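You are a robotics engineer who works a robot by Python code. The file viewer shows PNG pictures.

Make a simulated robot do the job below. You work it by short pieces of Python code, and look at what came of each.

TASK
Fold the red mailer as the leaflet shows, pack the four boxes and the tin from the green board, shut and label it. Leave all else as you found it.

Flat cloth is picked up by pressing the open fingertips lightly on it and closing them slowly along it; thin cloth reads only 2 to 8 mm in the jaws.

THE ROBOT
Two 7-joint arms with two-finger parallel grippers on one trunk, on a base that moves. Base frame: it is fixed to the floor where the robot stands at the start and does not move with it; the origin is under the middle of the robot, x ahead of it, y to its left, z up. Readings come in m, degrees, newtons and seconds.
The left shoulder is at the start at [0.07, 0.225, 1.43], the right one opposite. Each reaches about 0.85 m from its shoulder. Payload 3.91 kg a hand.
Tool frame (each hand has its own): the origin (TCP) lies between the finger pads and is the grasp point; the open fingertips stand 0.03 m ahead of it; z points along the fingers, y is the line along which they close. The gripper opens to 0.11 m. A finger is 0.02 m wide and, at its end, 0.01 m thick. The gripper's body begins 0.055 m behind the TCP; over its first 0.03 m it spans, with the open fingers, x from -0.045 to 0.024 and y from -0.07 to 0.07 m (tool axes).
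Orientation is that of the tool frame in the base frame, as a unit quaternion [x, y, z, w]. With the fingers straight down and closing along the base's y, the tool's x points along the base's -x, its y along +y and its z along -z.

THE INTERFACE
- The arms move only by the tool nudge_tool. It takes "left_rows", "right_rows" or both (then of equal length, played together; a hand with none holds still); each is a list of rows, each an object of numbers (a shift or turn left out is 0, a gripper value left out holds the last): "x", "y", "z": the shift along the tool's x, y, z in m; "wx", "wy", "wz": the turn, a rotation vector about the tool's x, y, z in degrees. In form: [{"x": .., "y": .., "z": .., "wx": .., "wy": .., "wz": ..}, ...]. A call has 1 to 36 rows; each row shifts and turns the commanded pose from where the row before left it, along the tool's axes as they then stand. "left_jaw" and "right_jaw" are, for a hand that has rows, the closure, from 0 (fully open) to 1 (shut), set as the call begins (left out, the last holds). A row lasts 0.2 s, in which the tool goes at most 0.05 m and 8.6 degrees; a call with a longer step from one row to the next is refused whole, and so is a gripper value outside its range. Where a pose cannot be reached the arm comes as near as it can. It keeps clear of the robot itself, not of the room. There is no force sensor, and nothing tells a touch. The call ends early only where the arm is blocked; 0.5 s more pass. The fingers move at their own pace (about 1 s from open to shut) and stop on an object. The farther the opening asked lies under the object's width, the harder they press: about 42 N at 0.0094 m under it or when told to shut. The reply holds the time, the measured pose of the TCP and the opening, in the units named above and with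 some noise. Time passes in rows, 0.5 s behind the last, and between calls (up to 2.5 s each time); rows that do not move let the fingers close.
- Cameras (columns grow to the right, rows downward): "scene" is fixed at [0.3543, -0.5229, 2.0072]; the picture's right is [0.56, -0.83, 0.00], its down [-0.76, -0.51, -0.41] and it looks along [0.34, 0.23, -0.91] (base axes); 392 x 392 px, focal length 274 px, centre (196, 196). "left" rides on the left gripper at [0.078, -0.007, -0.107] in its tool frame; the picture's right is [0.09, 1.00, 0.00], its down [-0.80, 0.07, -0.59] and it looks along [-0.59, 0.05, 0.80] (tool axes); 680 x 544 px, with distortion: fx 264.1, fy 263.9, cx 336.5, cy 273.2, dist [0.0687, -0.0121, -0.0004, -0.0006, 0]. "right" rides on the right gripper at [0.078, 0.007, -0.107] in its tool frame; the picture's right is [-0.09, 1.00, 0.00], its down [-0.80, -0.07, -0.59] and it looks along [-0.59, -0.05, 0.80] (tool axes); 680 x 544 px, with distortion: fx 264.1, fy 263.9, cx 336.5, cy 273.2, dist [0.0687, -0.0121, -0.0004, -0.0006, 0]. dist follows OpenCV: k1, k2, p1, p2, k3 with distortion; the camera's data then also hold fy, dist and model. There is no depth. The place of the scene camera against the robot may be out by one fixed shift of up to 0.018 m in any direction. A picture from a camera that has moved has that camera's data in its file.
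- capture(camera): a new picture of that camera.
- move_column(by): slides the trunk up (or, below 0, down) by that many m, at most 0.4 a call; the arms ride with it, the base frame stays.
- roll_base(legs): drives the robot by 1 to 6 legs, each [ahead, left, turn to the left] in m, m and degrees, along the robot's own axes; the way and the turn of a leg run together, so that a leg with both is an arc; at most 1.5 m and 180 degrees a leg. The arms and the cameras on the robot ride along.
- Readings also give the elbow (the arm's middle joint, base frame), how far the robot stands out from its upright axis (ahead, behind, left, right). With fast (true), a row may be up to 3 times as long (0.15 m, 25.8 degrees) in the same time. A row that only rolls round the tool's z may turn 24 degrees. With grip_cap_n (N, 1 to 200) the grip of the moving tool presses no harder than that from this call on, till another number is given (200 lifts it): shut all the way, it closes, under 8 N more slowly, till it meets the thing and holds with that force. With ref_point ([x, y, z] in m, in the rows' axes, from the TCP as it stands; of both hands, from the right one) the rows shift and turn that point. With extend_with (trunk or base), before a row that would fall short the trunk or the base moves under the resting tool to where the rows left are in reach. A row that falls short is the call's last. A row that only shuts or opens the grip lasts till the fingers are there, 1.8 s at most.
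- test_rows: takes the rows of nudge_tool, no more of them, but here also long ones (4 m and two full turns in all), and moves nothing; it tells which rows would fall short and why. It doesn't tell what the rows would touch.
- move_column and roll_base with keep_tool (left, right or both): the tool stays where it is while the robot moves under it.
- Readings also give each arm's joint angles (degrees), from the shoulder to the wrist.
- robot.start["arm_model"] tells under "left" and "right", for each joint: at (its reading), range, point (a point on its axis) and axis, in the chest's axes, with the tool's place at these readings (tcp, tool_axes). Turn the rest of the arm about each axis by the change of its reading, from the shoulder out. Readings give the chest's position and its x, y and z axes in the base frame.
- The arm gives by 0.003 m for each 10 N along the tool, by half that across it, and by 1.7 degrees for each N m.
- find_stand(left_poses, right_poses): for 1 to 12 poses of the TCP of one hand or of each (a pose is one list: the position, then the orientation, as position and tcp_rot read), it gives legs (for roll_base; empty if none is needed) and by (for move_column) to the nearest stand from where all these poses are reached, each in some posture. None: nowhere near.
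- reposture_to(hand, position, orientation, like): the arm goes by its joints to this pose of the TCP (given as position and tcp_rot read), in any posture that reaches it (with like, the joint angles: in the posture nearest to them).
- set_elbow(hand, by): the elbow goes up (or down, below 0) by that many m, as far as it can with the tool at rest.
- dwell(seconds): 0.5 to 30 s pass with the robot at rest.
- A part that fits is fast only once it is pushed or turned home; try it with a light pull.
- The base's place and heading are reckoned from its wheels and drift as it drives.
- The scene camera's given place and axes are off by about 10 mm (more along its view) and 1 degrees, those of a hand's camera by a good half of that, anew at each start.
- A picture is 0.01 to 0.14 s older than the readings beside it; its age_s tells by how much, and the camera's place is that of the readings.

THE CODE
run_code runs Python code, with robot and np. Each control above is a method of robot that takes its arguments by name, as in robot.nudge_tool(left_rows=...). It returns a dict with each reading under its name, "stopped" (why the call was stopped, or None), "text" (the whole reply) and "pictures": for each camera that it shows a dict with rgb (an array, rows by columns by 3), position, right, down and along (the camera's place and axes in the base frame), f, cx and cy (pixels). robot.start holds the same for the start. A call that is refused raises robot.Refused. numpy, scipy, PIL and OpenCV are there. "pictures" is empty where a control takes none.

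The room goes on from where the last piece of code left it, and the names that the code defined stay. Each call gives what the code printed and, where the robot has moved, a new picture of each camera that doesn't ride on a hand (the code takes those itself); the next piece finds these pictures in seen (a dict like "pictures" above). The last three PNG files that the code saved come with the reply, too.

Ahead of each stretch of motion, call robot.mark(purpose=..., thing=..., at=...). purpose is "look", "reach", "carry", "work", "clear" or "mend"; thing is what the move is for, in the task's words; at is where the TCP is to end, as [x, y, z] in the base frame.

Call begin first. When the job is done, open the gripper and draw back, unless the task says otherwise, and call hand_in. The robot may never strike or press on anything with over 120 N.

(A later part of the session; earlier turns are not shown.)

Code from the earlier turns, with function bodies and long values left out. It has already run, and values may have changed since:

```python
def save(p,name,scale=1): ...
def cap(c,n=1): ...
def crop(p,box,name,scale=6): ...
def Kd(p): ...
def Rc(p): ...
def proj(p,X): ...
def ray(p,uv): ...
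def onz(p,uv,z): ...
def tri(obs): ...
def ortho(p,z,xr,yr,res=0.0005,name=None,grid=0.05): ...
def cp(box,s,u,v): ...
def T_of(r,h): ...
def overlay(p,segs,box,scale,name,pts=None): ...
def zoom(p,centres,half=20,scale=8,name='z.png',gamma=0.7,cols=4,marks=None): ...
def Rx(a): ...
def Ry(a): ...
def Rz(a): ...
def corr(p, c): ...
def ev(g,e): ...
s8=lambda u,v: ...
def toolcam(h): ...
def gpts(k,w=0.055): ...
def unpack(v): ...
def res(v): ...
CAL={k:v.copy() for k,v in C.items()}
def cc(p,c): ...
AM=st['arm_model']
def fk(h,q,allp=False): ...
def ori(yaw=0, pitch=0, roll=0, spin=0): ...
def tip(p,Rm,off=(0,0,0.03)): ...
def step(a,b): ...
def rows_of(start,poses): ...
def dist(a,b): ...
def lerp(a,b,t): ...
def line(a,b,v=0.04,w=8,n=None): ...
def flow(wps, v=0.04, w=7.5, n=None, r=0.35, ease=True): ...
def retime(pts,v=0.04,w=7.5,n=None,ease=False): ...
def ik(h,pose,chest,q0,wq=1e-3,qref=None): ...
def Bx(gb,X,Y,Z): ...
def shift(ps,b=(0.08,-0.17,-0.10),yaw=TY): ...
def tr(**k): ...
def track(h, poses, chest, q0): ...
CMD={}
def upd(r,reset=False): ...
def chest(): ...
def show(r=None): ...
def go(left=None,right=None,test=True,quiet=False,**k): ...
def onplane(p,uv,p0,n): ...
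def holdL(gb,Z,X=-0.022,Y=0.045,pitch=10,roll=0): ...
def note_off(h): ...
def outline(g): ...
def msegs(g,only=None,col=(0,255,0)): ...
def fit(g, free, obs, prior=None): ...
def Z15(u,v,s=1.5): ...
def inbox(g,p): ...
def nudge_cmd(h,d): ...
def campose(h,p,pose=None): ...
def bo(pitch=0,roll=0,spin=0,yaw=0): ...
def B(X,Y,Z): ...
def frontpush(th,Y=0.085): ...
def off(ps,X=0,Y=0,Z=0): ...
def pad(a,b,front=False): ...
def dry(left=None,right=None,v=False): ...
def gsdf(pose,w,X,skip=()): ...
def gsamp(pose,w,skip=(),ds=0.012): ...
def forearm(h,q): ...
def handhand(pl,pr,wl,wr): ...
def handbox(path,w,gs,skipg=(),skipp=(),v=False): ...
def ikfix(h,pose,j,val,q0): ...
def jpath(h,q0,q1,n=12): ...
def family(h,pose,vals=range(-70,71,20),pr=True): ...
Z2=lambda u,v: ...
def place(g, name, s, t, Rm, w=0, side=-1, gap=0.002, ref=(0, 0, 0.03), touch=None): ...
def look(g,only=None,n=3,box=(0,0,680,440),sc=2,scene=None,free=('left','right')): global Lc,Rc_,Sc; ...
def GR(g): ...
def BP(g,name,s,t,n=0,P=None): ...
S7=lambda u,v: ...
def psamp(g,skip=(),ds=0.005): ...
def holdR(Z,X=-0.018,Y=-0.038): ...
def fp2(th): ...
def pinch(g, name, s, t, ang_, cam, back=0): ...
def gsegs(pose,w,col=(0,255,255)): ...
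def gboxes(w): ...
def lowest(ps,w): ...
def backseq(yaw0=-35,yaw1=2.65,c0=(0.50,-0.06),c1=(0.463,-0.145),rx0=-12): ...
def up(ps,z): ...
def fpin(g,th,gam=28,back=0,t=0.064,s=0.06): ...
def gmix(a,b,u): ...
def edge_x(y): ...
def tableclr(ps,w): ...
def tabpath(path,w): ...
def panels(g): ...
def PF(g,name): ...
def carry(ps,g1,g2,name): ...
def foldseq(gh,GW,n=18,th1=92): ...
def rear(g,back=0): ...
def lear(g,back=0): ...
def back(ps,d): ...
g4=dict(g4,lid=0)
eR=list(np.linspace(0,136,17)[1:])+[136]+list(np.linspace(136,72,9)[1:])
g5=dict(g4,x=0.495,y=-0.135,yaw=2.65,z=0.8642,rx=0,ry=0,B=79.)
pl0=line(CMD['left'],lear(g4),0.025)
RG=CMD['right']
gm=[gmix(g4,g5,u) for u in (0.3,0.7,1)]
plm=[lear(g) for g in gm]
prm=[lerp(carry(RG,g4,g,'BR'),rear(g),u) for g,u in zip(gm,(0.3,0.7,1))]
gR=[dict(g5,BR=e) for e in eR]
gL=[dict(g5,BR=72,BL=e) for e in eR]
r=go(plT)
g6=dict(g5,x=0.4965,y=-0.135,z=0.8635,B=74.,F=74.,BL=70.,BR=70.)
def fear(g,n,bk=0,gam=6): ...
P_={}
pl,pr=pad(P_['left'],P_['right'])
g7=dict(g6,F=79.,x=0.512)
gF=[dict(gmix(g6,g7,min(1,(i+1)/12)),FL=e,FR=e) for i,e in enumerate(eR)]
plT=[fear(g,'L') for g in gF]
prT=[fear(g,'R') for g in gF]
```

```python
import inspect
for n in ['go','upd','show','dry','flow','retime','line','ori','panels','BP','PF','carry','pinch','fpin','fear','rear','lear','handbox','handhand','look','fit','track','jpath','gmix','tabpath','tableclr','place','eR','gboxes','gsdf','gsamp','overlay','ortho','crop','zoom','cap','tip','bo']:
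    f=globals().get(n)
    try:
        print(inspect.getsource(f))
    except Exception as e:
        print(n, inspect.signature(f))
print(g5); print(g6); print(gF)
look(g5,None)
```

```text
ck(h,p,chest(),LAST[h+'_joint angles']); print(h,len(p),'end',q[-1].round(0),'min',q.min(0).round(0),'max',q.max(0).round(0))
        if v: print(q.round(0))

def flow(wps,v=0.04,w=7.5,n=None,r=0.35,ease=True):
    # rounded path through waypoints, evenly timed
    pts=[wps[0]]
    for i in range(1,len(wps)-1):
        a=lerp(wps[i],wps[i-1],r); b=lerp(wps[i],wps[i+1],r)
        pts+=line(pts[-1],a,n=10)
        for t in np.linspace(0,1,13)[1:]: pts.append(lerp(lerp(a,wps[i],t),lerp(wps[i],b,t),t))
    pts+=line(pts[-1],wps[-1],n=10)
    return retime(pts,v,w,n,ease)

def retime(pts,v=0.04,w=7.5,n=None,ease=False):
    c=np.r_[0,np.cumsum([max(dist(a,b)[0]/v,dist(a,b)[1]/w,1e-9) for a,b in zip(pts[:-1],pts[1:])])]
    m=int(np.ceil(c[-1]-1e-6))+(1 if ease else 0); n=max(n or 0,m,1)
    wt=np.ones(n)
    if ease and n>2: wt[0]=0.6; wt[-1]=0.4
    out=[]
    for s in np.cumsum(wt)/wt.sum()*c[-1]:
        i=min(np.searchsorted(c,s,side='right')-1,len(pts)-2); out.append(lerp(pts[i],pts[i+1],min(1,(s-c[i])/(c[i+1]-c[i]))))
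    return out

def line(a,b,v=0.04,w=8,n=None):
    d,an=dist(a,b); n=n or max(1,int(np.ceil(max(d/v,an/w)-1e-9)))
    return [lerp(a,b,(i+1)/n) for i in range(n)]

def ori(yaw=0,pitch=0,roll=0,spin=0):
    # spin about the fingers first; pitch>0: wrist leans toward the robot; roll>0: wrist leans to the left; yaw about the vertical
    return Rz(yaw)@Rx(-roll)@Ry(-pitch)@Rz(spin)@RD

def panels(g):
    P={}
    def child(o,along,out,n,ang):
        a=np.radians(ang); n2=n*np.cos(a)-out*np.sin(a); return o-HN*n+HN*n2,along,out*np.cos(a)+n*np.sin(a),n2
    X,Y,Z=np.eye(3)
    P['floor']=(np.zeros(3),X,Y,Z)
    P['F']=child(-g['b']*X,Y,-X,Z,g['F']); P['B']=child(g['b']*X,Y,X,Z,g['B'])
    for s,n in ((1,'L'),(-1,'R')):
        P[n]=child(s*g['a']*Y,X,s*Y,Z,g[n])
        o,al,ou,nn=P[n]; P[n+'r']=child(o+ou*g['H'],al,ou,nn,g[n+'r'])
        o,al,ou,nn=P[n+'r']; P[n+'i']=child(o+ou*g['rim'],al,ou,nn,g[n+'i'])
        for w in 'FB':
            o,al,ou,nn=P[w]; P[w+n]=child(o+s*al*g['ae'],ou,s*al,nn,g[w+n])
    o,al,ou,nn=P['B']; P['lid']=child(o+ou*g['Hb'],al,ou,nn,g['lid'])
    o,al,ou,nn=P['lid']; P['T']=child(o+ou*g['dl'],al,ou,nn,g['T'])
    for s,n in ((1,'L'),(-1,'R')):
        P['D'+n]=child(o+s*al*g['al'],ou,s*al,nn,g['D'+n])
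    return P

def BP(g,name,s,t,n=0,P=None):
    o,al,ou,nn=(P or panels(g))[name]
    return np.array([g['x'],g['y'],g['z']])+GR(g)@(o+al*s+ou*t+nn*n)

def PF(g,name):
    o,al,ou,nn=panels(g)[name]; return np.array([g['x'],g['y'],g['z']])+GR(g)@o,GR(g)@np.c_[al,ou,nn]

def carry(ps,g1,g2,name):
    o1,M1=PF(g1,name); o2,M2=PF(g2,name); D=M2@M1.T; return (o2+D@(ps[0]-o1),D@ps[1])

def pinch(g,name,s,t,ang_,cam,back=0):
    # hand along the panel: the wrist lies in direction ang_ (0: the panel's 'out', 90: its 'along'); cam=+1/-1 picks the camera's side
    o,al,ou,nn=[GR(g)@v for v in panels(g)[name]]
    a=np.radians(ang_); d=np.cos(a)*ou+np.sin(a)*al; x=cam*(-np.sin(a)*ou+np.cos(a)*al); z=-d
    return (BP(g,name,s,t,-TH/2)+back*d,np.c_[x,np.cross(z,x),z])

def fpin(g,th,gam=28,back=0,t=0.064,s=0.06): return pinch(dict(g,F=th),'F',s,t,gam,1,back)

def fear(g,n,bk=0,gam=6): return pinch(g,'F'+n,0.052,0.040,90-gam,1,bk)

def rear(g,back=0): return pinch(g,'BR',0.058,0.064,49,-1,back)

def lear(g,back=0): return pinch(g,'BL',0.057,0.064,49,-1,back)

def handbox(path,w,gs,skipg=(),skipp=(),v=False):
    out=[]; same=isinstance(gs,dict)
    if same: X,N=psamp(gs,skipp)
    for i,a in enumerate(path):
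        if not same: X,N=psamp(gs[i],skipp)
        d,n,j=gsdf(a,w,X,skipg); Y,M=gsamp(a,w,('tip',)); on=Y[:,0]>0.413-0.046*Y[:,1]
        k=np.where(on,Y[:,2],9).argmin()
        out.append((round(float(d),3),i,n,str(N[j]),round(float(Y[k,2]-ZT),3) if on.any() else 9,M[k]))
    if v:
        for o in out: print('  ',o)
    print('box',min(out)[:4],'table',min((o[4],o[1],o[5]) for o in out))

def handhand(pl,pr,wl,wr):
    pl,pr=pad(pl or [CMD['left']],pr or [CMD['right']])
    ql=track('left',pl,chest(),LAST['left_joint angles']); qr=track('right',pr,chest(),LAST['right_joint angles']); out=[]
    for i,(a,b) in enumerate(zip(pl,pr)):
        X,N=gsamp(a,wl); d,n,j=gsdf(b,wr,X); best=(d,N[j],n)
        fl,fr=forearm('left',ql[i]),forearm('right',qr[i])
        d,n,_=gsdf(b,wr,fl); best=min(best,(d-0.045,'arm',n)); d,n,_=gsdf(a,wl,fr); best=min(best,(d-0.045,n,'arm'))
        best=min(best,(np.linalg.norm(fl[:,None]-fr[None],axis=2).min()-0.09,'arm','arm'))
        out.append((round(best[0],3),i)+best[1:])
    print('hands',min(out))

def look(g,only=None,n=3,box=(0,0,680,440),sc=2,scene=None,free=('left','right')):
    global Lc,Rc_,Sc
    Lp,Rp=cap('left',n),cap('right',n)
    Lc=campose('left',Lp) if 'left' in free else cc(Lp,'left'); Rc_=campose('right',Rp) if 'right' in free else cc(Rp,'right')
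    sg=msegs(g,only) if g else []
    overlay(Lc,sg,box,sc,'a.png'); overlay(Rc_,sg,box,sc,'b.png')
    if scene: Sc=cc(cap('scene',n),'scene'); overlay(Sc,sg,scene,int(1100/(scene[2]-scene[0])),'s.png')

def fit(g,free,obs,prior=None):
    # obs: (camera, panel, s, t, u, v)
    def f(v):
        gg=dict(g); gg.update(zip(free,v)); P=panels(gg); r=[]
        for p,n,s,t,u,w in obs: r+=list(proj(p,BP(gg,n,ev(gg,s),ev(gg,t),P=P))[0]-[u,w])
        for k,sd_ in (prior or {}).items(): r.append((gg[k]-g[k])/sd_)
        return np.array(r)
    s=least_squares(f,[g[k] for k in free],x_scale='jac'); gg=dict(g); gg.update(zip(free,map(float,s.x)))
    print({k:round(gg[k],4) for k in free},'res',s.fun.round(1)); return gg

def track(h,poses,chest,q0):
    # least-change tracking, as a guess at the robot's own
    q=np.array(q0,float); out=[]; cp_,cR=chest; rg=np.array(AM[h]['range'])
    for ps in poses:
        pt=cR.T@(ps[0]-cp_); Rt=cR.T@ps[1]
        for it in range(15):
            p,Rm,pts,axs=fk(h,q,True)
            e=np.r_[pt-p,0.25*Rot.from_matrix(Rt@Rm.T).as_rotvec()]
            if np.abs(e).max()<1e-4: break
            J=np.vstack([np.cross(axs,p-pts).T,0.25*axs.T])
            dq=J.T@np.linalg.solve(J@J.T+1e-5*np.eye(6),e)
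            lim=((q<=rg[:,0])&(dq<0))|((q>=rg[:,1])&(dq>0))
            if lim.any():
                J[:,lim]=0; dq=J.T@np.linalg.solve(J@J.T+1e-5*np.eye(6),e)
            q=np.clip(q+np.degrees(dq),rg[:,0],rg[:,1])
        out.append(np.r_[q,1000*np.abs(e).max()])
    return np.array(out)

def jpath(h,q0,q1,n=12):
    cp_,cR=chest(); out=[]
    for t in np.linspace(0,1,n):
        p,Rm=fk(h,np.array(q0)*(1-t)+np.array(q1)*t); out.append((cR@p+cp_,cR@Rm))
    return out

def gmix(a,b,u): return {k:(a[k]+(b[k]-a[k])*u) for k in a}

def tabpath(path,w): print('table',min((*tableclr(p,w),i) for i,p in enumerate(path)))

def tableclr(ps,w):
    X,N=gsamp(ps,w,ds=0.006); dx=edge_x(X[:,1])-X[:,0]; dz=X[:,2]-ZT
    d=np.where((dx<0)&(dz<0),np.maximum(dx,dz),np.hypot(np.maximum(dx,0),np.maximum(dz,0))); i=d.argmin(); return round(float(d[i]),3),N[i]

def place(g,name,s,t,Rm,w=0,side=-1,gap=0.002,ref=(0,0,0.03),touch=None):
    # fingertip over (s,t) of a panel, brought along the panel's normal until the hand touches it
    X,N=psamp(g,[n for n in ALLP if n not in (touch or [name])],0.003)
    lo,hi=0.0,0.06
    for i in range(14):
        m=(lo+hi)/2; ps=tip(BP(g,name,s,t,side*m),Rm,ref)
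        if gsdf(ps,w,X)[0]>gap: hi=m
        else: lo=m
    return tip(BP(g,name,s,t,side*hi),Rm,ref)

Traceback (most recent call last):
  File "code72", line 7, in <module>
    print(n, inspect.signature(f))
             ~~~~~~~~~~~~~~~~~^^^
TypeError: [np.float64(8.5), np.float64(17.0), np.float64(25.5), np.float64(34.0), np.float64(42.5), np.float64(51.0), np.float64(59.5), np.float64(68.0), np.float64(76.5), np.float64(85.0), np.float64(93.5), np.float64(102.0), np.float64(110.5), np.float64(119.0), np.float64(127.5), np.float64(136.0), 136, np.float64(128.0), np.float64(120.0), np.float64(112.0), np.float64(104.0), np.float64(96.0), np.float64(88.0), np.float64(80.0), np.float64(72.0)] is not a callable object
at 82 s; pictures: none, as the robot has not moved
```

```python
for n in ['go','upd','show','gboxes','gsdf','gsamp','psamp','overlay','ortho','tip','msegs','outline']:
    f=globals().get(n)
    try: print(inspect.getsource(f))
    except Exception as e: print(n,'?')
print(g5); print(g6); print(gF)
look(g5,None,free=(),scene=(60,140,240,320))
```

```text
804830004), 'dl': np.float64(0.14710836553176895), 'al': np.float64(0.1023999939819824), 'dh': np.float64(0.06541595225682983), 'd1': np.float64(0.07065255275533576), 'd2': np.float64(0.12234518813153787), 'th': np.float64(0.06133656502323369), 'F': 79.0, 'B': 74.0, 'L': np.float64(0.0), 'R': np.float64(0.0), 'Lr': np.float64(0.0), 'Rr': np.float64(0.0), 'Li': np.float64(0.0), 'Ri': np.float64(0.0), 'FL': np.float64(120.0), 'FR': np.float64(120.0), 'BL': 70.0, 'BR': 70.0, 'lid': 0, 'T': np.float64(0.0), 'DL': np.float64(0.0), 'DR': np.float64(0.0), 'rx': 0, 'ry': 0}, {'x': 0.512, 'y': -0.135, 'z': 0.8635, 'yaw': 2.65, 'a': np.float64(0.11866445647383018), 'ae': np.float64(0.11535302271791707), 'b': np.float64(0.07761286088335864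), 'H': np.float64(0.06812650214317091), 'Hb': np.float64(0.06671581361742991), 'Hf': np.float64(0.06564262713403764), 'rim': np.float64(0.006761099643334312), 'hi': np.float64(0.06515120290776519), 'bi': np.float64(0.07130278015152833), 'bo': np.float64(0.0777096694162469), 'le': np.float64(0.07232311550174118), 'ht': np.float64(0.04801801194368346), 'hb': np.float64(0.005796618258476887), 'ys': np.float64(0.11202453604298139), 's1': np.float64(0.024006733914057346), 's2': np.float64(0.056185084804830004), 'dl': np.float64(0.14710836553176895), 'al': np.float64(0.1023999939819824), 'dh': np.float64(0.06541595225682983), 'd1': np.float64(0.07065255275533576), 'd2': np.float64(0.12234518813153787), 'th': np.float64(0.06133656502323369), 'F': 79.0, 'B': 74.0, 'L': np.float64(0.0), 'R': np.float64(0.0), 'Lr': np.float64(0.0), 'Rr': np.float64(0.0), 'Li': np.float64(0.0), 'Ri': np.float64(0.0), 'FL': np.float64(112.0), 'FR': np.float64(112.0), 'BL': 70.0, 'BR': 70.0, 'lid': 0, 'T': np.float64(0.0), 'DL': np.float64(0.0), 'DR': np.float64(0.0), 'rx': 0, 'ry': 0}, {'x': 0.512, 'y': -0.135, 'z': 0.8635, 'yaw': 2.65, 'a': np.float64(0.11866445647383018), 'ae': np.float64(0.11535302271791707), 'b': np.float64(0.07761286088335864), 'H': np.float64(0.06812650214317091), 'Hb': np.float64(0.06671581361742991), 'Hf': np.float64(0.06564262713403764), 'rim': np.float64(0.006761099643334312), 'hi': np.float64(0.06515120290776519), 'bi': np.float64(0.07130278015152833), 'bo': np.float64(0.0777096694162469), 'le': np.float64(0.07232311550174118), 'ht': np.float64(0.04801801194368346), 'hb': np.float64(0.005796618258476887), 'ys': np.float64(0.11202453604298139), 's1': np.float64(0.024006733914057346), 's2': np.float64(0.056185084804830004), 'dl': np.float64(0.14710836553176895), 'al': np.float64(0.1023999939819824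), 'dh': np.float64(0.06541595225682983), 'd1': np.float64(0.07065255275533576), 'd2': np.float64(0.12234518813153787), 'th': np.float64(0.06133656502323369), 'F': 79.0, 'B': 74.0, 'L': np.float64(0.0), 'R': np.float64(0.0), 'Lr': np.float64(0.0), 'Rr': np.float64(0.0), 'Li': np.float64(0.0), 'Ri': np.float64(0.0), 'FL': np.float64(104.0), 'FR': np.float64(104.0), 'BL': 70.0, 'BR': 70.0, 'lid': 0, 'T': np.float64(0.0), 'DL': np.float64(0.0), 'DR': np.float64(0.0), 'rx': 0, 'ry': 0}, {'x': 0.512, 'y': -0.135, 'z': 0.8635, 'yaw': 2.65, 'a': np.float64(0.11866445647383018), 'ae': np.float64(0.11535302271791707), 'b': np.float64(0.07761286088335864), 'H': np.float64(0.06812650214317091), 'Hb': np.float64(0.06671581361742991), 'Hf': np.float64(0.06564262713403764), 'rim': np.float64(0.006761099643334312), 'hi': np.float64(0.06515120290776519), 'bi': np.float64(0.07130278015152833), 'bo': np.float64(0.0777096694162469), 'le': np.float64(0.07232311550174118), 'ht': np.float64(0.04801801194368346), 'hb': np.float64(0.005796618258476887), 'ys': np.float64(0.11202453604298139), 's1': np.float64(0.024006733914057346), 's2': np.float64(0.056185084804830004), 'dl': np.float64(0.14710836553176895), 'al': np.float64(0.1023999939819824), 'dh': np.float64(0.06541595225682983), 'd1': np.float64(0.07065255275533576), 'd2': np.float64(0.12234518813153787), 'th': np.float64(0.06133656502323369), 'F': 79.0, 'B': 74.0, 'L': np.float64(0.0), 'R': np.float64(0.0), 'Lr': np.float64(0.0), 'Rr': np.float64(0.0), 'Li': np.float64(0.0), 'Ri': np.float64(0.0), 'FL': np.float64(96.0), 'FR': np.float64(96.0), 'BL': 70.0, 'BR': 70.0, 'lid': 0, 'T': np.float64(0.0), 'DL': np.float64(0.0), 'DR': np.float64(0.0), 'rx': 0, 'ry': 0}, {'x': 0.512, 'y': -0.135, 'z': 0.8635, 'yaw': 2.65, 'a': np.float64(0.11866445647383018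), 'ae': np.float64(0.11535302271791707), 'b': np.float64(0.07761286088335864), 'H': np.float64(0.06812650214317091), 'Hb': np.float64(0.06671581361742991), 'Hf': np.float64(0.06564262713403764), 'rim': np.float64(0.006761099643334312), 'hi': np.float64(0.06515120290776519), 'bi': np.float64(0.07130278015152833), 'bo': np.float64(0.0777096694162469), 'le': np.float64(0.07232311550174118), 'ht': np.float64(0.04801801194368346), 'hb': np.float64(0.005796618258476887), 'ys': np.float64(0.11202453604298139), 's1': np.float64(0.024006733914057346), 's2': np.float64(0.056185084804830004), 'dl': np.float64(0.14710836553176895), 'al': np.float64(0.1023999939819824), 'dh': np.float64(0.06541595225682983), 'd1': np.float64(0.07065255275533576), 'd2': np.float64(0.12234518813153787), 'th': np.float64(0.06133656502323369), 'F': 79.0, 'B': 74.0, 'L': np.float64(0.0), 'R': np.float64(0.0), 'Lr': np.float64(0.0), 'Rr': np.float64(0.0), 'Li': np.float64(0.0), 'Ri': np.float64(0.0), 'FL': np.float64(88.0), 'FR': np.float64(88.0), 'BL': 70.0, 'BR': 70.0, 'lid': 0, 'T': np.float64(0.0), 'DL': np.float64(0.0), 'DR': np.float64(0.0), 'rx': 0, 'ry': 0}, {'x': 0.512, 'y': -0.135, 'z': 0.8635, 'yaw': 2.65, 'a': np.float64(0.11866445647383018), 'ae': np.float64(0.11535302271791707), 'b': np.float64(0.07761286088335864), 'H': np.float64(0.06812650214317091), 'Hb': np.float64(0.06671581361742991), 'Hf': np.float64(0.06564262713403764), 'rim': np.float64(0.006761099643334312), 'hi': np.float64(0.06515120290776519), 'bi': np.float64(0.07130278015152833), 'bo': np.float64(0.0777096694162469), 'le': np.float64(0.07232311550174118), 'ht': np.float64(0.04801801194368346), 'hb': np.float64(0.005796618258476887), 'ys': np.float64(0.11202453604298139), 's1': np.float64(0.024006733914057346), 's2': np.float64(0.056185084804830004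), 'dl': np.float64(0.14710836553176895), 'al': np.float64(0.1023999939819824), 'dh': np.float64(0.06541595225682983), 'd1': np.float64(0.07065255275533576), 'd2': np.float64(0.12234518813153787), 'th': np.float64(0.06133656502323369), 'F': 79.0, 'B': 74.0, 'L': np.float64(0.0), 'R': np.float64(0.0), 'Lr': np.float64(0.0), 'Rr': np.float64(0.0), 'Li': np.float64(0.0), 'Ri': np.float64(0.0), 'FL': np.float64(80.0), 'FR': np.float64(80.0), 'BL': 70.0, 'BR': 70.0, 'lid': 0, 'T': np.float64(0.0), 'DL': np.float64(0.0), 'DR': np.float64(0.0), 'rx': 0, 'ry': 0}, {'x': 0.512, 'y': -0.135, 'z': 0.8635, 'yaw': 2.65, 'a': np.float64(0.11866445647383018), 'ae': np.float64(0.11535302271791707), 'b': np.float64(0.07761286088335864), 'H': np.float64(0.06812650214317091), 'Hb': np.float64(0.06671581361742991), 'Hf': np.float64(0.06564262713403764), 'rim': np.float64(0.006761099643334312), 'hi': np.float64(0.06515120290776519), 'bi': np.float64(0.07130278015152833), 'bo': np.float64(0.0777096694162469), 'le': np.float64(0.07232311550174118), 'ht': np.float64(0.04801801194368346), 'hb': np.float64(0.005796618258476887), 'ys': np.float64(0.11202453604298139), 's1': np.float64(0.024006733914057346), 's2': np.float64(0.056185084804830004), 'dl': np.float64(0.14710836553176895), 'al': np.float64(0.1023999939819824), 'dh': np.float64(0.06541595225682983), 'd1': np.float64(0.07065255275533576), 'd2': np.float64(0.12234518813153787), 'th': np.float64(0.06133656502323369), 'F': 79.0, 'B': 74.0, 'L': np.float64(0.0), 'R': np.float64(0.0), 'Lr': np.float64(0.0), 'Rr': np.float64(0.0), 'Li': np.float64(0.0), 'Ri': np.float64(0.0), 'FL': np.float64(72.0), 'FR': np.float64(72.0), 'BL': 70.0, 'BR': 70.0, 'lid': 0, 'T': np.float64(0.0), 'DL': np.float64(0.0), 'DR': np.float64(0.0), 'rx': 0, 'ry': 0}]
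at 82 s; pictures: a.png, b.png, s.png
```

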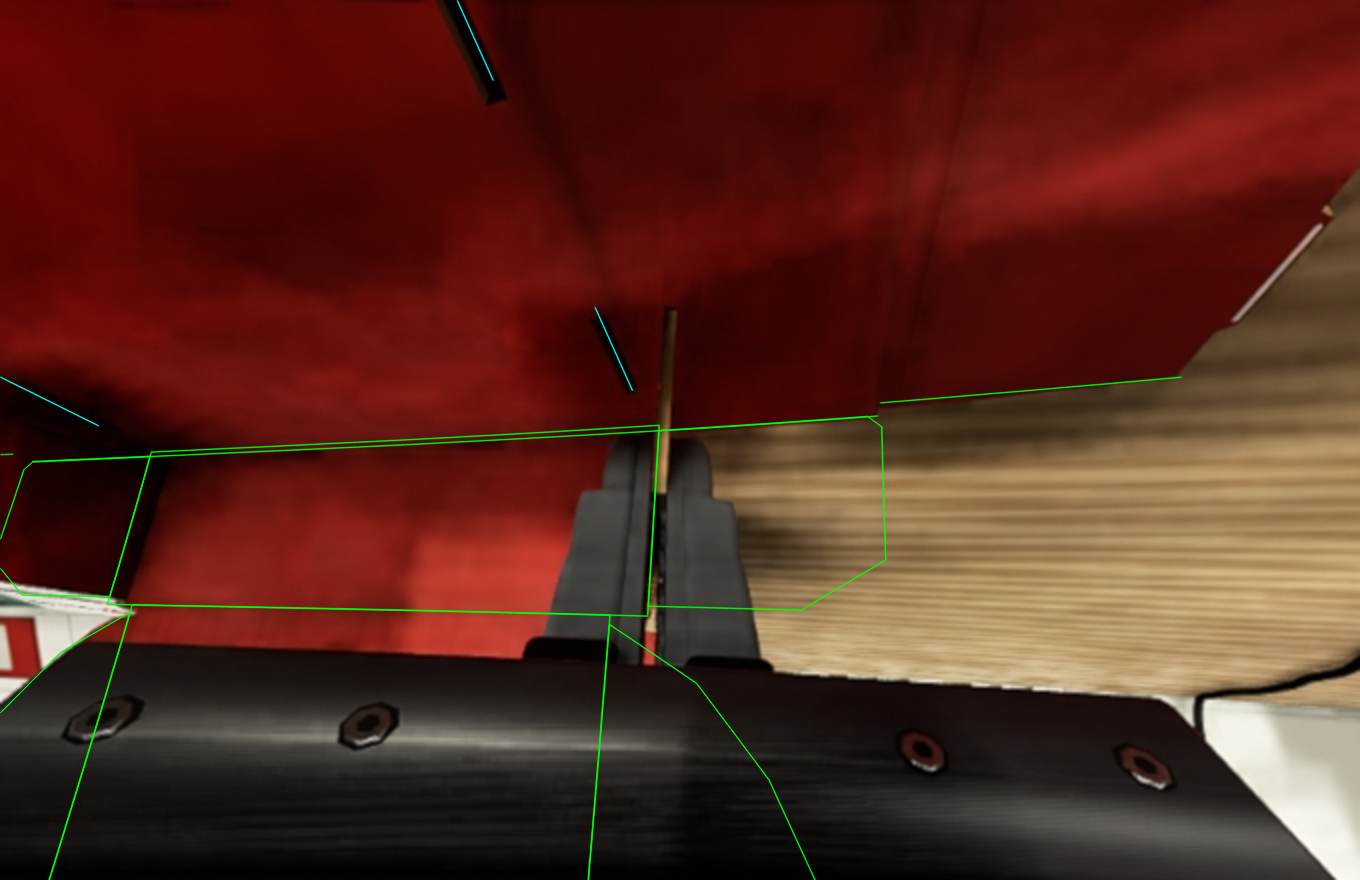

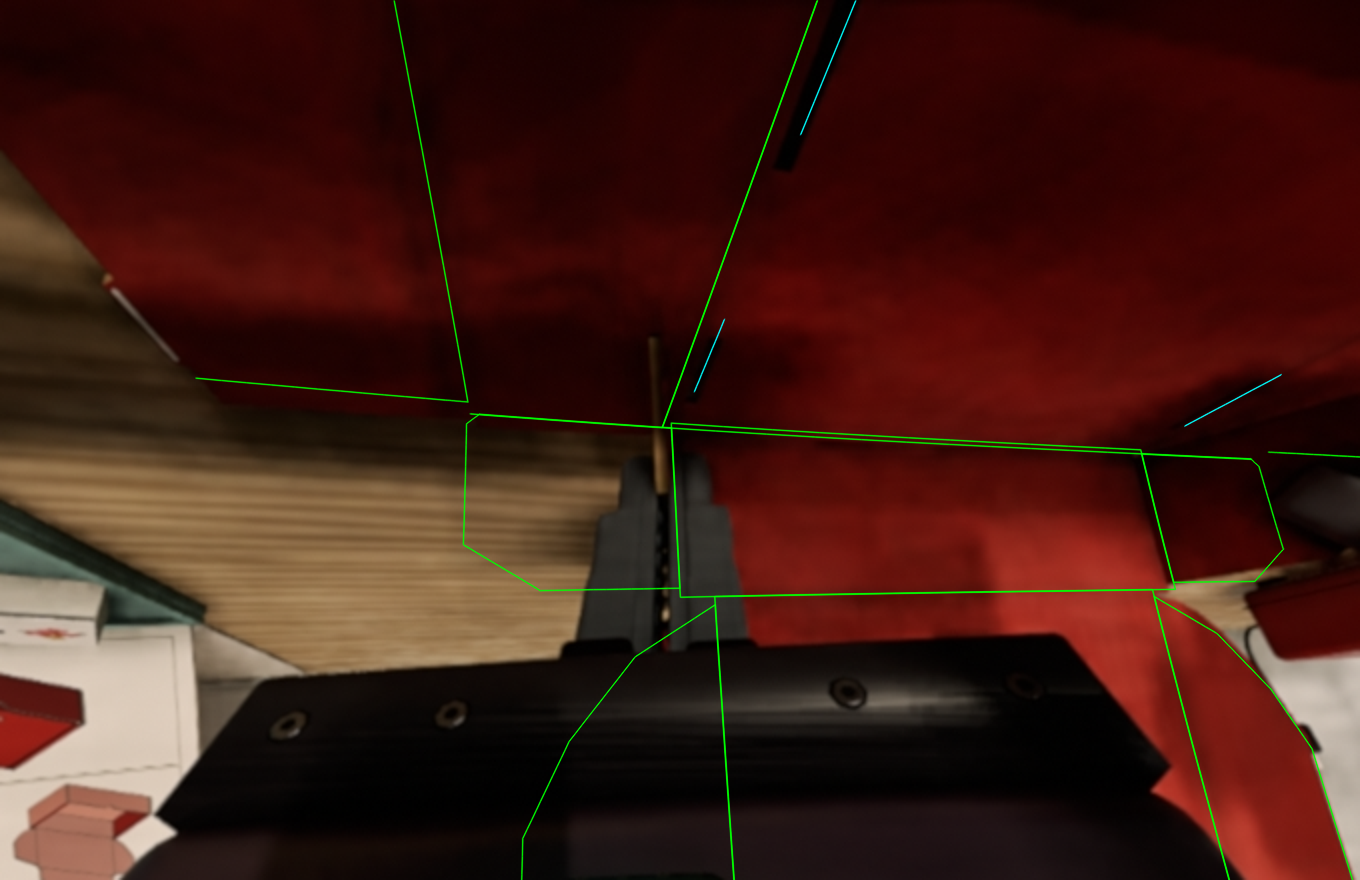

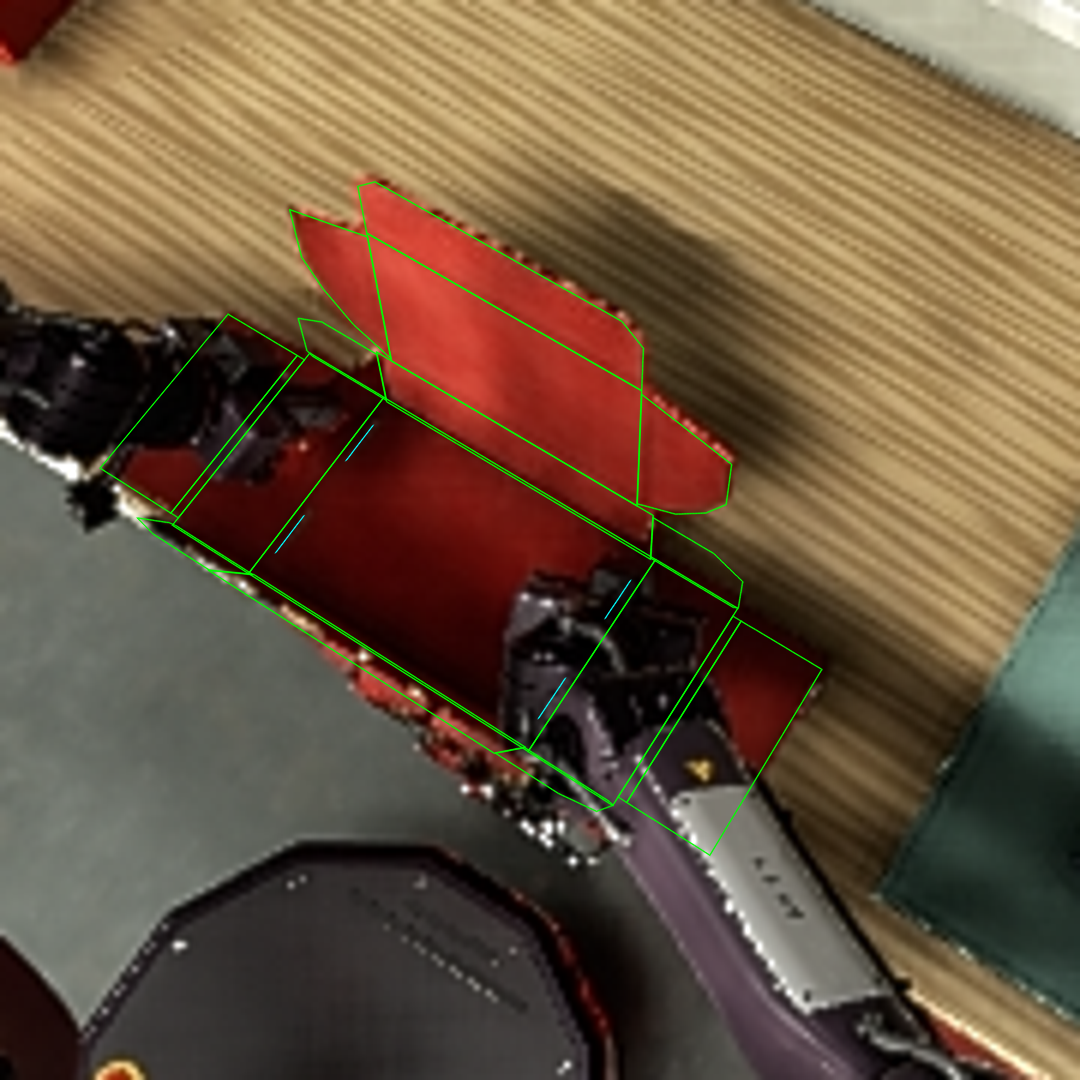

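```python
def sg(g): print({k:round(float(v),4) for k,v in g.items() if k in ('x','y','z','yaw','rx','ry','F','B','L','R','Lr','Rr','Li','Ri','FL','FR','BL','BR','lid','T','DL','DR')})
sg(g5); sg(g6)
```

```text
{'x': 0.495, 'y': -0.135, 'z': 0.8642, 'yaw': 2.65, 'F': 74.2981, 'B': 79.0, 'L': 0.0, 'R': 0.0, 'Lr': 0.0, 'Rr': 0.0, 'Li': 0.0, 'Ri': 0.0, 'FL': 0.0, 'FR': 0.0, 'BL': 0.0, 'BR': 0.0, 'lid': 0.0, 'T': 0.0, 'DL': 0.0, 'DR': 0.0, 'rx': 0.0, 'ry': 0.0}
{'x': 0.4965, 'y': -0.135, 'z': 0.8635, 'yaw': 2.65, 'F': 74.0, 'B': 74.0, 'L': 0.0, 'R': 0.0, 'Lr': 0.0, 'Rr': 0.0, 'Li': 0.0, 'Ri': 0.0, 'FL': 0.0, 'FR': 0.0, 'BL': 70.0, 'BR': 70.0, 'lid': 0.0, 'T': 0.0, 'DL': 0.0, 'DR': 0.0, 'rx': 0.0, 'ry': 0.0}
at 82 s; pictures: none, as the robot has not moved
```

```python
np.set_printoptions(suppress=True,linewidth=160,precision=3)
print(len(pl),len(pr),len(plT),len(prT))
for a,b in zip(pl,pr): print(a[0],a[1][:,2],a[1][:,0],'|',b[0],b[1][:,2],b[1][:,0])
dry(pl,pr,v=True)
handhand(pl,pr,0.03,0.03); handbox(pl,0.03,g6); handbox(pr,0.03,g6)
for a,b in list(zip(plT,prT))[::4]: print(a[0],a[1][:,2],a[1][:,0],'|',b[0],b[1][:,2],b[1][:,0])
print(AM['left']['range'],AM['right']['range'])
```

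```text
18 18 25 25
[0.517 0.001 0.93 ] [ 0.477 -0.181 -0.86 ] [-0.84   0.195 -0.507] | [ 0.53  -0.269  0.931] [ 0.459  0.224 -0.86 ] [-0.818 -0.271 -0.507]
[0.517 0.001 0.93 ] [ 0.477 -0.181 -0.86 ] [-0.84   0.195 -0.507] | [ 0.53  -0.269  0.931] [ 0.459  0.224 -0.86 ] [-0.818 -0.271 -0.507]
[0.509 0.004 0.945] [ 0.477 -0.181 -0.86 ] [-0.84   0.195 -0.507] | [ 0.522 -0.272  0.946] [ 0.459  0.224 -0.86 ] [-0.818 -0.271 -0.507]
[0.494 0.009 0.968] [ 0.477 -0.177 -0.861] [-0.847  0.169 -0.504] | [ 0.508 -0.279  0.969] [ 0.458  0.22  -0.861] [-0.828 -0.247 -0.504]
[0.478 0.012 0.975] [ 0.472 -0.159 -0.867] [-0.875  0.039 -0.483] | [ 0.492 -0.283  0.976] [ 0.455  0.201 -0.867] [-0.867 -0.119 -0.483]
[0.466 0.014 0.977] [ 0.464 -0.141 -0.874] [-0.885 -0.093 -0.455] | [ 0.48  -0.286  0.978] [ 0.449  0.183 -0.874] [-0.89   0.011 -0.455]
[0.454 0.015 0.978] [ 0.455 -0.125 -0.882] [-0.879 -0.224 -0.421] | [ 0.468 -0.288  0.978] [ 0.441  0.166 -0.882] [-0.896  0.142 -0.421]
[0.442 0.016 0.977] [ 0.443 -0.11  -0.89 ] [-0.855 -0.351 -0.382] | [ 0.456 -0.29   0.978] [ 0.431  0.151 -0.89 ] [-0.884  0.27  -0.382]
[0.431 0.017 0.977] [ 0.429 -0.098 -0.898] [-0.814 -0.472 -0.338] | [ 0.445 -0.292  0.977] [ 0.418  0.137 -0.898] [-0.854  0.395 -0.338]
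[0.42  0.018 0.976] [ 0.414 -0.088 -0.906] [-0.758 -0.585 -0.289] | [ 0.434 -0.294  0.976] [ 0.404  0.125 -0.906] [-0.809  0.512 -0.289]
[0.409 0.019 0.975] [ 0.397 -0.08  -0.914] [-0.686 -0.687 -0.238] | [ 0.424 -0.296  0.975] [ 0.388  0.116 -0.914] [-0.747  0.621 -0.238]
[0.399 0.02  0.974] [ 0.379 -0.075 -0.922] [-0.601 -0.778 -0.184] | [ 0.414 -0.298  0.974] [ 0.37   0.109 -0.922] [-0.67   0.719 -0.184]
[0.391 0.02  0.973] [ 0.36  -0.072 -0.93 ] [-0.504 -0.854 -0.129] | [ 0.406 -0.299  0.973] [ 0.352  0.105 -0.93 ] [-0.581  0.804 -0.129]
[0.385 0.021 0.972] [ 0.341 -0.072 -0.937] [-0.396 -0.915 -0.074] | [ 0.399 -0.301  0.972] [ 0.333  0.103 -0.937] [-0.479  0.875 -0.074]
[0.382 0.021 0.97 ] [ 0.322 -0.075 -0.944] [-0.281 -0.96  -0.02 ] | [ 0.397 -0.301  0.97 ] [ 0.314  0.104 -0.944] [-0.368  0.93  -0.02 ]
[0.382 0.021 0.968] [ 0.304 -0.08  -0.949] [-0.159 -0.987  0.032] | [ 0.397 -0.301  0.968] [ 0.295  0.108 -0.949] [-0.25   0.968  0.032]
[0.382 0.021 0.966] [ 0.286 -0.088 -0.954] [-0.034 -0.996  0.082] | [ 0.397 -0.301  0.966] [ 0.276  0.114 -0.954] [-0.125  0.989  0.082]
[0.382 0.021 0.966] [ 0.279 -0.092 -0.956] [ 0.017 -0.995  0.1  ] | [ 0.397 -0.301  0.966] [ 0.269  0.117 -0.956] [-0.075  0.992  0.1  ]
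every row is in reach
left 18 end [-23.  36. -15. 123. -49. -61. 172.   0.] min [-23.  36. -78. 103. -49. -61.  84.   0.] max [ 34.  63. -15. 126. -20. -38. 172.   0.]
[[ 34.  52. -78. 103. -20. -38.  84.   0.]
 [ 34.  52. -78. 103. -20. -38.  84.   0.]
 [ 34.  54. -77. 106. -22. -39.  86.   0.]
 [ 33.  58. -76. 112. -24. -41.  90.   0.]
 [ 31.  60. -74. 116. -25. -44.  98.   0.]
 [ 29.  61. -73. 118. -25. -46. 106.   0.]
 [ 27.  61. -72. 120. -26. -48. 114.   0.]
 [ 25.  62. -71. 121. -26. -49. 122.   0.]
 [ 23.  62. -70. 122. -27. -51. 130.   0.]
 [ 21.  63. -68. 123. -28. -52. 138.   0.]
 [ 19.  63. -67. 124. -29. -53. 146.   0.]
 [ 17.  63. -65. 125. -31. -54. 155.   0.]
 [ 15.  63. -64. 126. -33. -54. 163.   0.]
 [ 13.  63. -62. 126. -35. -54. 172.   0.]
 [ -6.  56. -40. 125. -40. -56. 171.   0.]
 [-15.  48. -27. 125. -44. -58. 171.   0.]
 [-21.  39. -18. 124. -48. -61. 172.   0.]
 [-23.  36. -15. 123. -49. -61. 172.   0.]]
right 18 end [-20.  35. -21. 123. -45. -65. 172.   0.] min [ -20.   35. -101.  102.  -45.  -65.   99.    0.] max [ 54.  59. -21. 125. -18. -39. 172.   0.]
[[  52.   48. -101.  102.  -18.  -39.   99.    0.]
 [  52.   48. -101.  102.  -18.  -39.   99.    0.]
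 [  53.   50. -100.  106.  -19.  -40.   99.    0.]
 [  54.   54.  -99.  112.  -22.  -43.  102.    0.]
 [  52.   56.  -98.  116.  -24.  -45.  111.    0.]
 [  50.   57.  -96.  118.  -25.  -48.  119.    0.]
 [  48.   57.  -95.  119.  -26.  -50.  126.    0.]
 [  46.   58.  -93.  121.  -27.  -52.  134.    0.]
 [  44.   58.  -91.  122.  -29.  -53.  143.    0.]
 [  41.   58.  -90.  123.  -30.  -54.  151.    0.]
 [  39.   59.  -88.  124.  -32.  -55.  159.    0.]
 [  37.   59.  -86.  124.  -34.  -56.  168.    0.]
 [  27.   59.  -76.  125.  -36.  -57.  172.    0.]
 [  10.   57.  -58.  125.  -38.  -59.  172.    0.]
 [  -4.   51.  -43.  125.  -40.  -61.  171.    0.]
 [ -12.   45.  -32.  124.  -43.  -63.  172.    0.]
 [ -18.   38.  -24.  123.  -44.  -65.  172.    0.]
 [ -20.   35.  -21.  123.  -45.  -65.  172.    0.]]
hands (np.float64(0.135), 14, 'cam', 'cam')
box (0.012, 0, 'fin', 'BL') table (0.061, 0, 'fin')
box (0.012, 0, 'fin', 'BR') table (0.062, 0, 'fin')
[0.405 0.016 0.914] [ 0.257 -0.092 -0.962] [-0.124 -0.99   0.061] | [ 0.419 -0.294  0.914] [ 0.247  0.115 -0.962] [-0.215  0.975  0.061]
[0.432 0.007 0.919] [ 0.174 -0.069 -0.982] [-0.643 -0.764 -0.06 ] | [ 0.446 -0.283  0.919] [ 0.167  0.085 -0.982] [-0.71   0.701 -0.06 ]
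[ 0.452 -0.013  0.921] [ 0.113 -0.019 -0.993] [-0.955 -0.277 -0.103] | [ 0.463 -0.262  0.921] [ 0.11   0.03  -0.993] [-0.977  0.187 -0.103]
[ 0.457 -0.036  0.92 ] [ 0.092  0.041 -0.995] [-0.949  0.305 -0.075] | [ 0.466 -0.239  0.92 ] [ 0.095 -0.032 -0.995] [-0.917 -0.391 -0.075]
[ 0.448 -0.051  0.918] [ 0.115  0.081 -0.99 ] [-0.73   0.682 -0.029] | [ 0.456 -0.224  0.918] [ 0.122 -0.07  -0.99 ] [-0.664 -0.747 -0.029]
[ 0.458 -0.032  0.92 ] [ 0.089  0.029 -0.996] [-0.977  0.196 -0.082] | [ 0.468 -0.243  0.92 ] [ 0.091 -0.021 -0.996] [-0.955 -0.285 -0.082]
[ 0.456 -0.01   0.92 ] [ 0.094 -0.028 -0.995] [-0.933 -0.351 -0.078] | [ 0.468 -0.265  0.92 ] [ 0.091  0.037 -0.995] [-0.962  0.263 -0.078]
[[-66.0, 170.0], [-23.0, 147.0], [-147.0, 147.0], [2.0, 144.0], [-84.0, 84.0], [-115.0, 115.0], [-172.0, 172.0]] [[-66.0, 170.0], [-23.0, 147.0], [-147.0, 147.0], [2.0, 144.0], [-84.0, 84.0], [-115.0, 115.0], [-172.0, 172.0]]
at 82 s; pictures: scene
```

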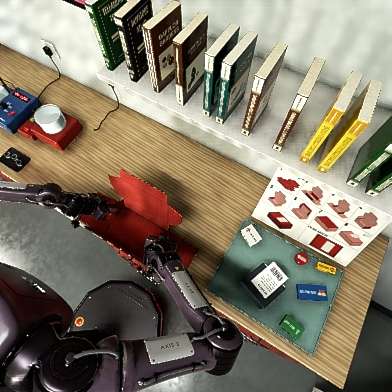

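```python
robot.mark(purpose='reach',thing='front ears of the red mailer',at=[float(v) for v in fear(g6,'R')[0]])
go(pl,pr,left_jaw=0.73,right_jaw=0.73)
look(g6,None,free=(),scene=(60,140,240,320),box=(0,0,680,440))
```

```text
EXTRA ["left joints allow a turn about the tool's z of: [360.0, -90.0]", "right joints allow a turn about the tool's z of: [100.0, -360.0]"]
left pos [0.383 0.022 0.963] meas-cmd mm [ 0.7  0.7 -2.6] deg [ 0.3 -0.2 -0.1] w 0.0302 q [-22  39 -17 124 -47 -61 173]
right pos [ 0.397 -0.3    0.965] meas-cmd mm [ 0.   0.5 -0.8] deg [ 0.2 -0.3  0.1] w 0.0299 q [-20  37 -22 124 -44 -64 173]
t 87.4 stopped None base [0.0785, -0.167, 2.9] chest [0.0829, -0.1681, 1.4296]
at 87 s; pictures: scene, a.png, b.png, s.png
```

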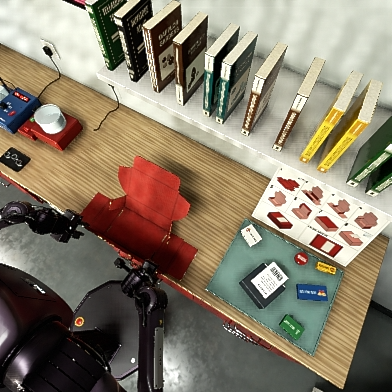

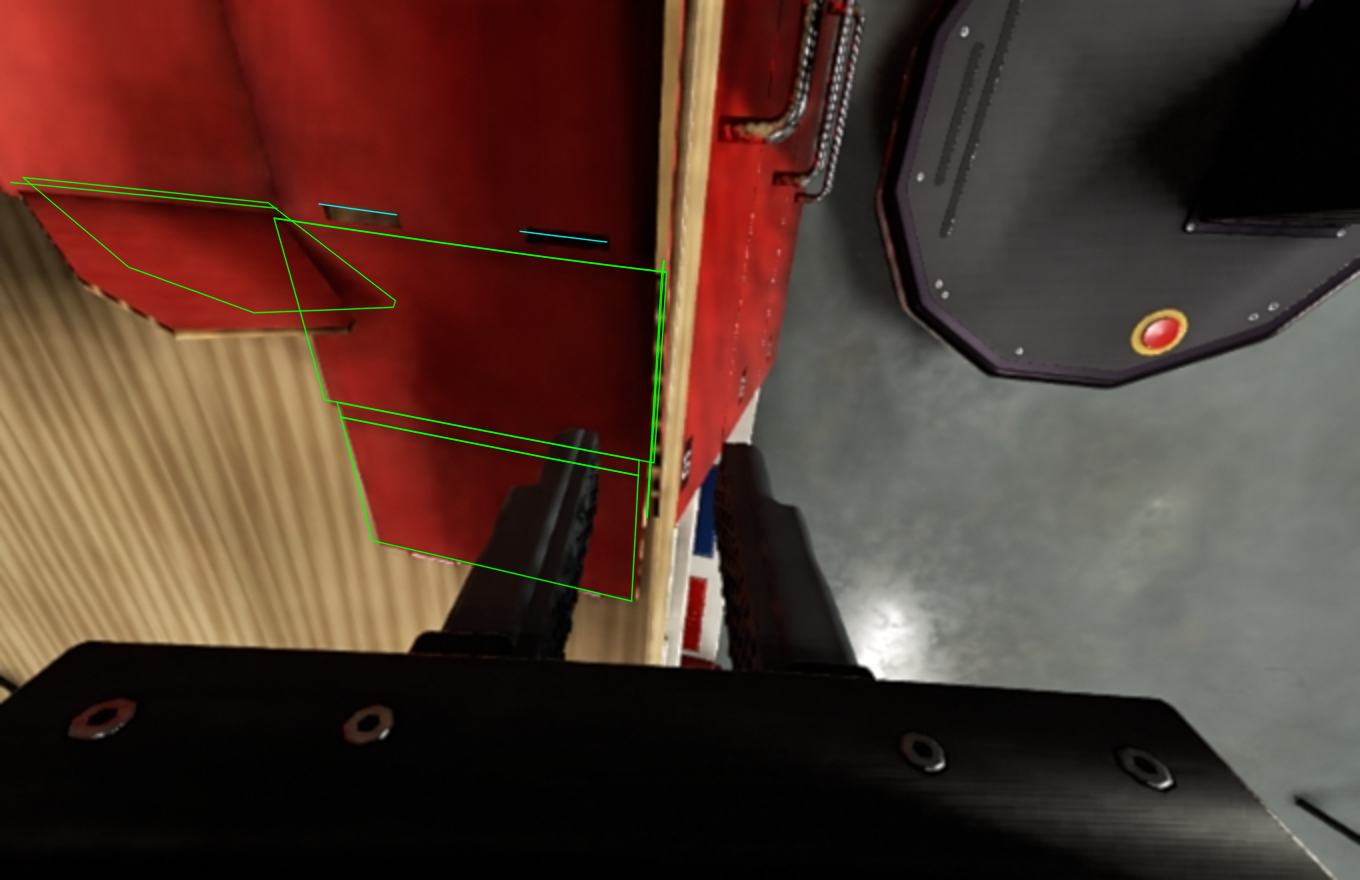

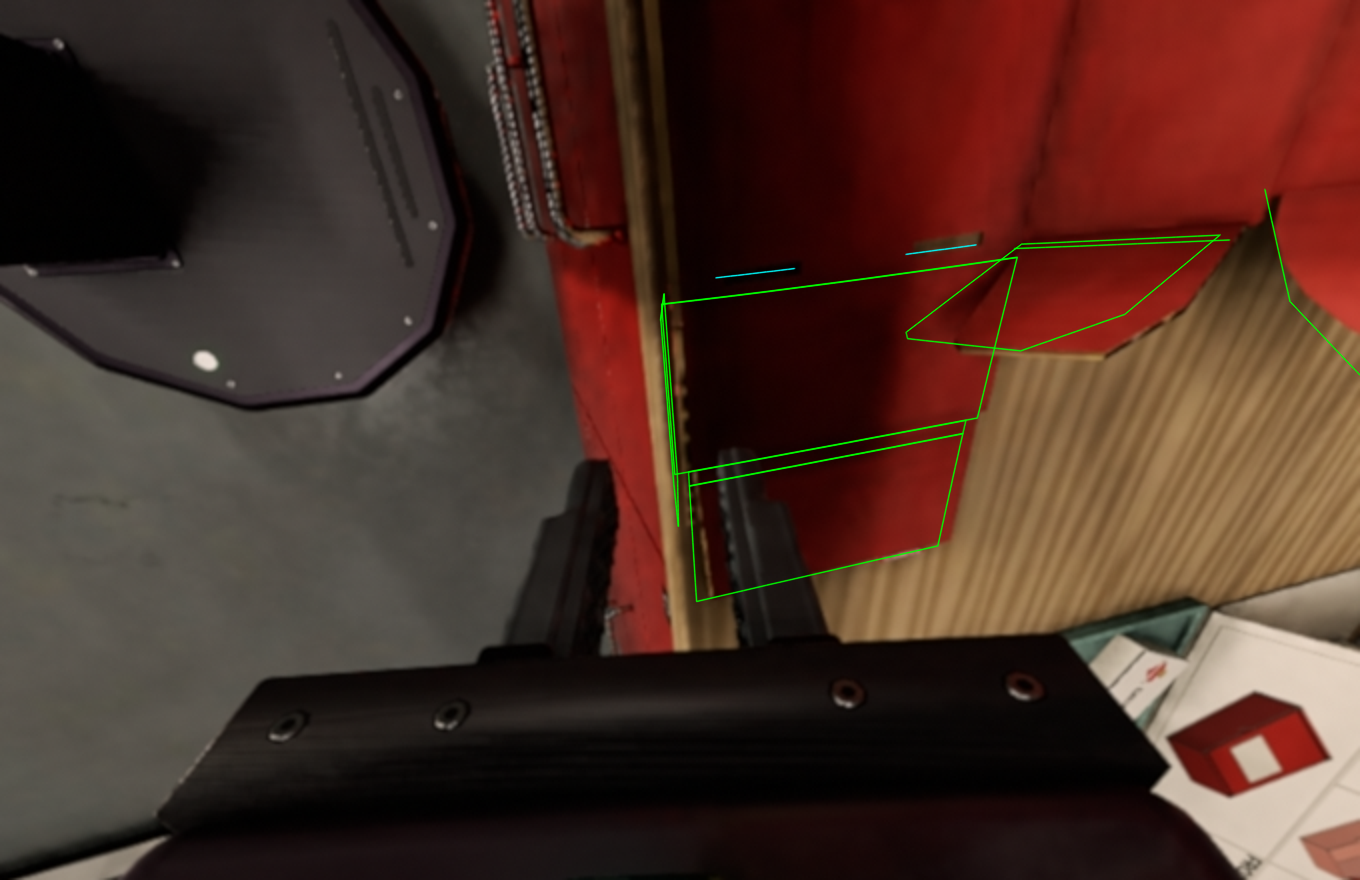

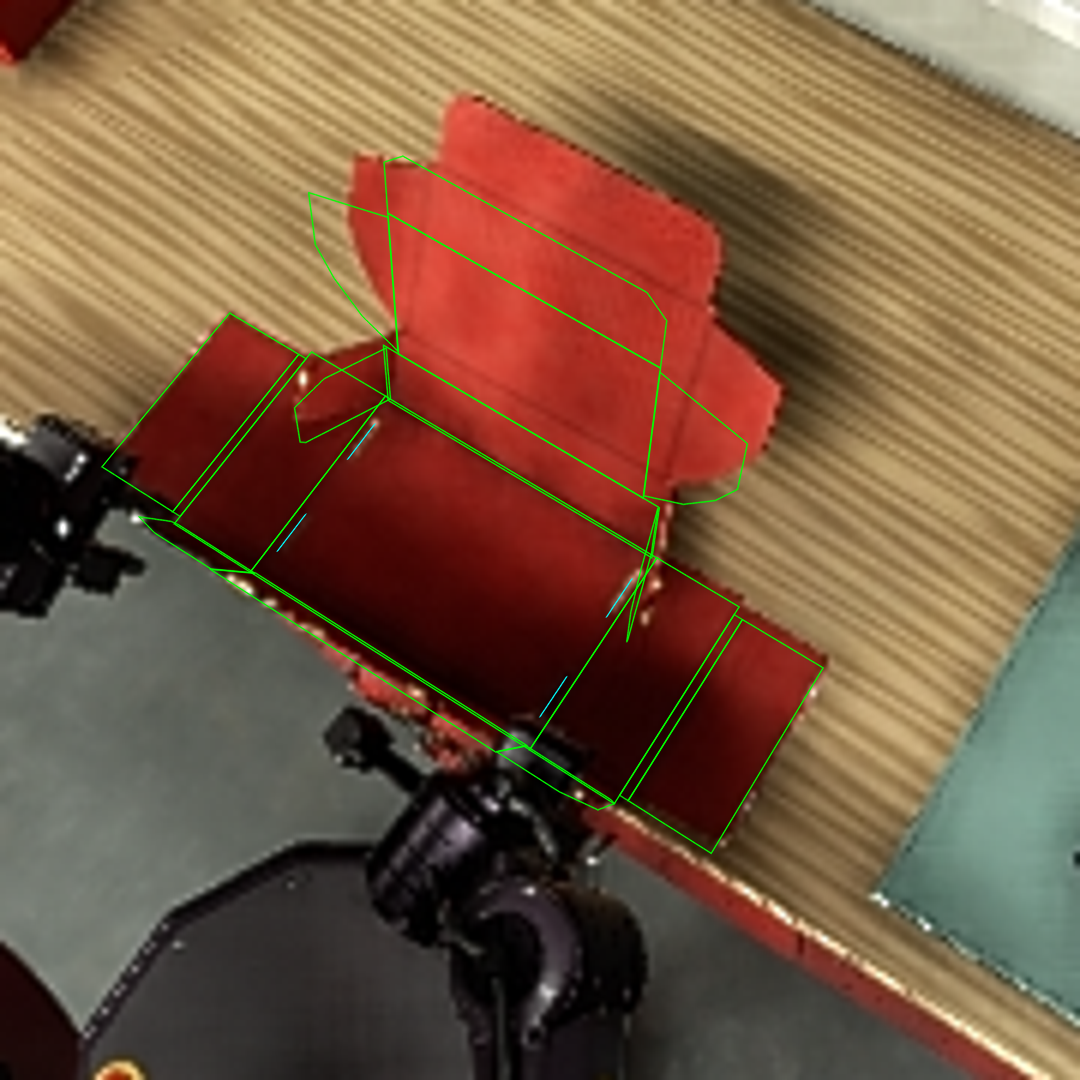

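```python
print(CAL)
g=g6
obs=[(Lc,'floor',g['s2'],g['ys'],*Z2(325,213)),(Lc,'floor',g['s1'],g['ys'],*Z2(400,221)),(Lc,'floor',-g['s1'],g['ys'],*Z2(525,238)),(Lc,'floor',-g['s2'],g['ys'],*Z2(605,244)),
(Lc,'Li',g['bi'],g['hi'],*Z2(372,541)),(Lc,'Li',-g['bi'],g['hi'],*Z2(637,600)),
(Lc,'BL',0.0635,0,*Z2(22,192)),(Lc,'BL',0.0635,g['le']-0.024,*Z2(85,287)),(Lc,'BL',g['ht'],g['le'],*Z2(178,334)),(Lc,'BL',g['hb'],g['le'],*Z2(352,329)),
(Rc_,'floor',g['s2'],-g['ys'],*Z2(981,238)),(Rc_,'floor',g['s1'],-g['ys'],*Z2(912,247)),
(Rc_,'Ri',g['bi'],g['hi'],*Z2(942,543)),(Rc_,'Ri',-g['bi'],g['hi'],*Z2(712,597)),
(Rc_,'BR',0.0635,0,*Z2(1245,225)),(Rc_,'BR',0.0635,g['le']-0.024,*Z2(1180,311)),(Rc_,'BR',g['ht'],g['le'],*Z2(1103,356)),(Rc_,'BR',g['hb'],g['le'],*Z2(958,349))]
g7=fit(g6,['x','y','z','yaw','ry','B','BL','BR'],obs)
look(g7,None,free=(),scene=(60,140,240,320),box=(0,0,680,440))
```

```text
{'left': array([ 0.004,  0.001,  0.02 , -0.   ,  0.002,  0.002]), 'right': array([ 0.   , -0.002,  0.003, -0.01 ,  0.014, -0.008]), 'scene': array([-0.003,  0.006,  0.023,  0.004,  0.013, -0.003])}
{'x': 0.4987, 'y': -0.1334, 'z': 0.8616, 'yaw': 3.538, 'ry': 0.1987, 'B': 60.9734, 'BL': 64.9008, 'BR': 64.4967} res [-0.8 -0.8 -0.1 -0.2 -2.2 -1.7  0.9 -0.2  3.2  1.  -0.7  0.1  1.3 -2.1 -4.3 -1.5  3.2  0.9 -0.8  0.8  0.5 -0.8 -0.   0.1  1.7 -2.8 -2.7 -0.5 -2.4 -3.5  4.3
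 -0.7 -3.5  0.5 -0.9  0.4]
at 87 s; pictures: a.png, b.png, s.png
```

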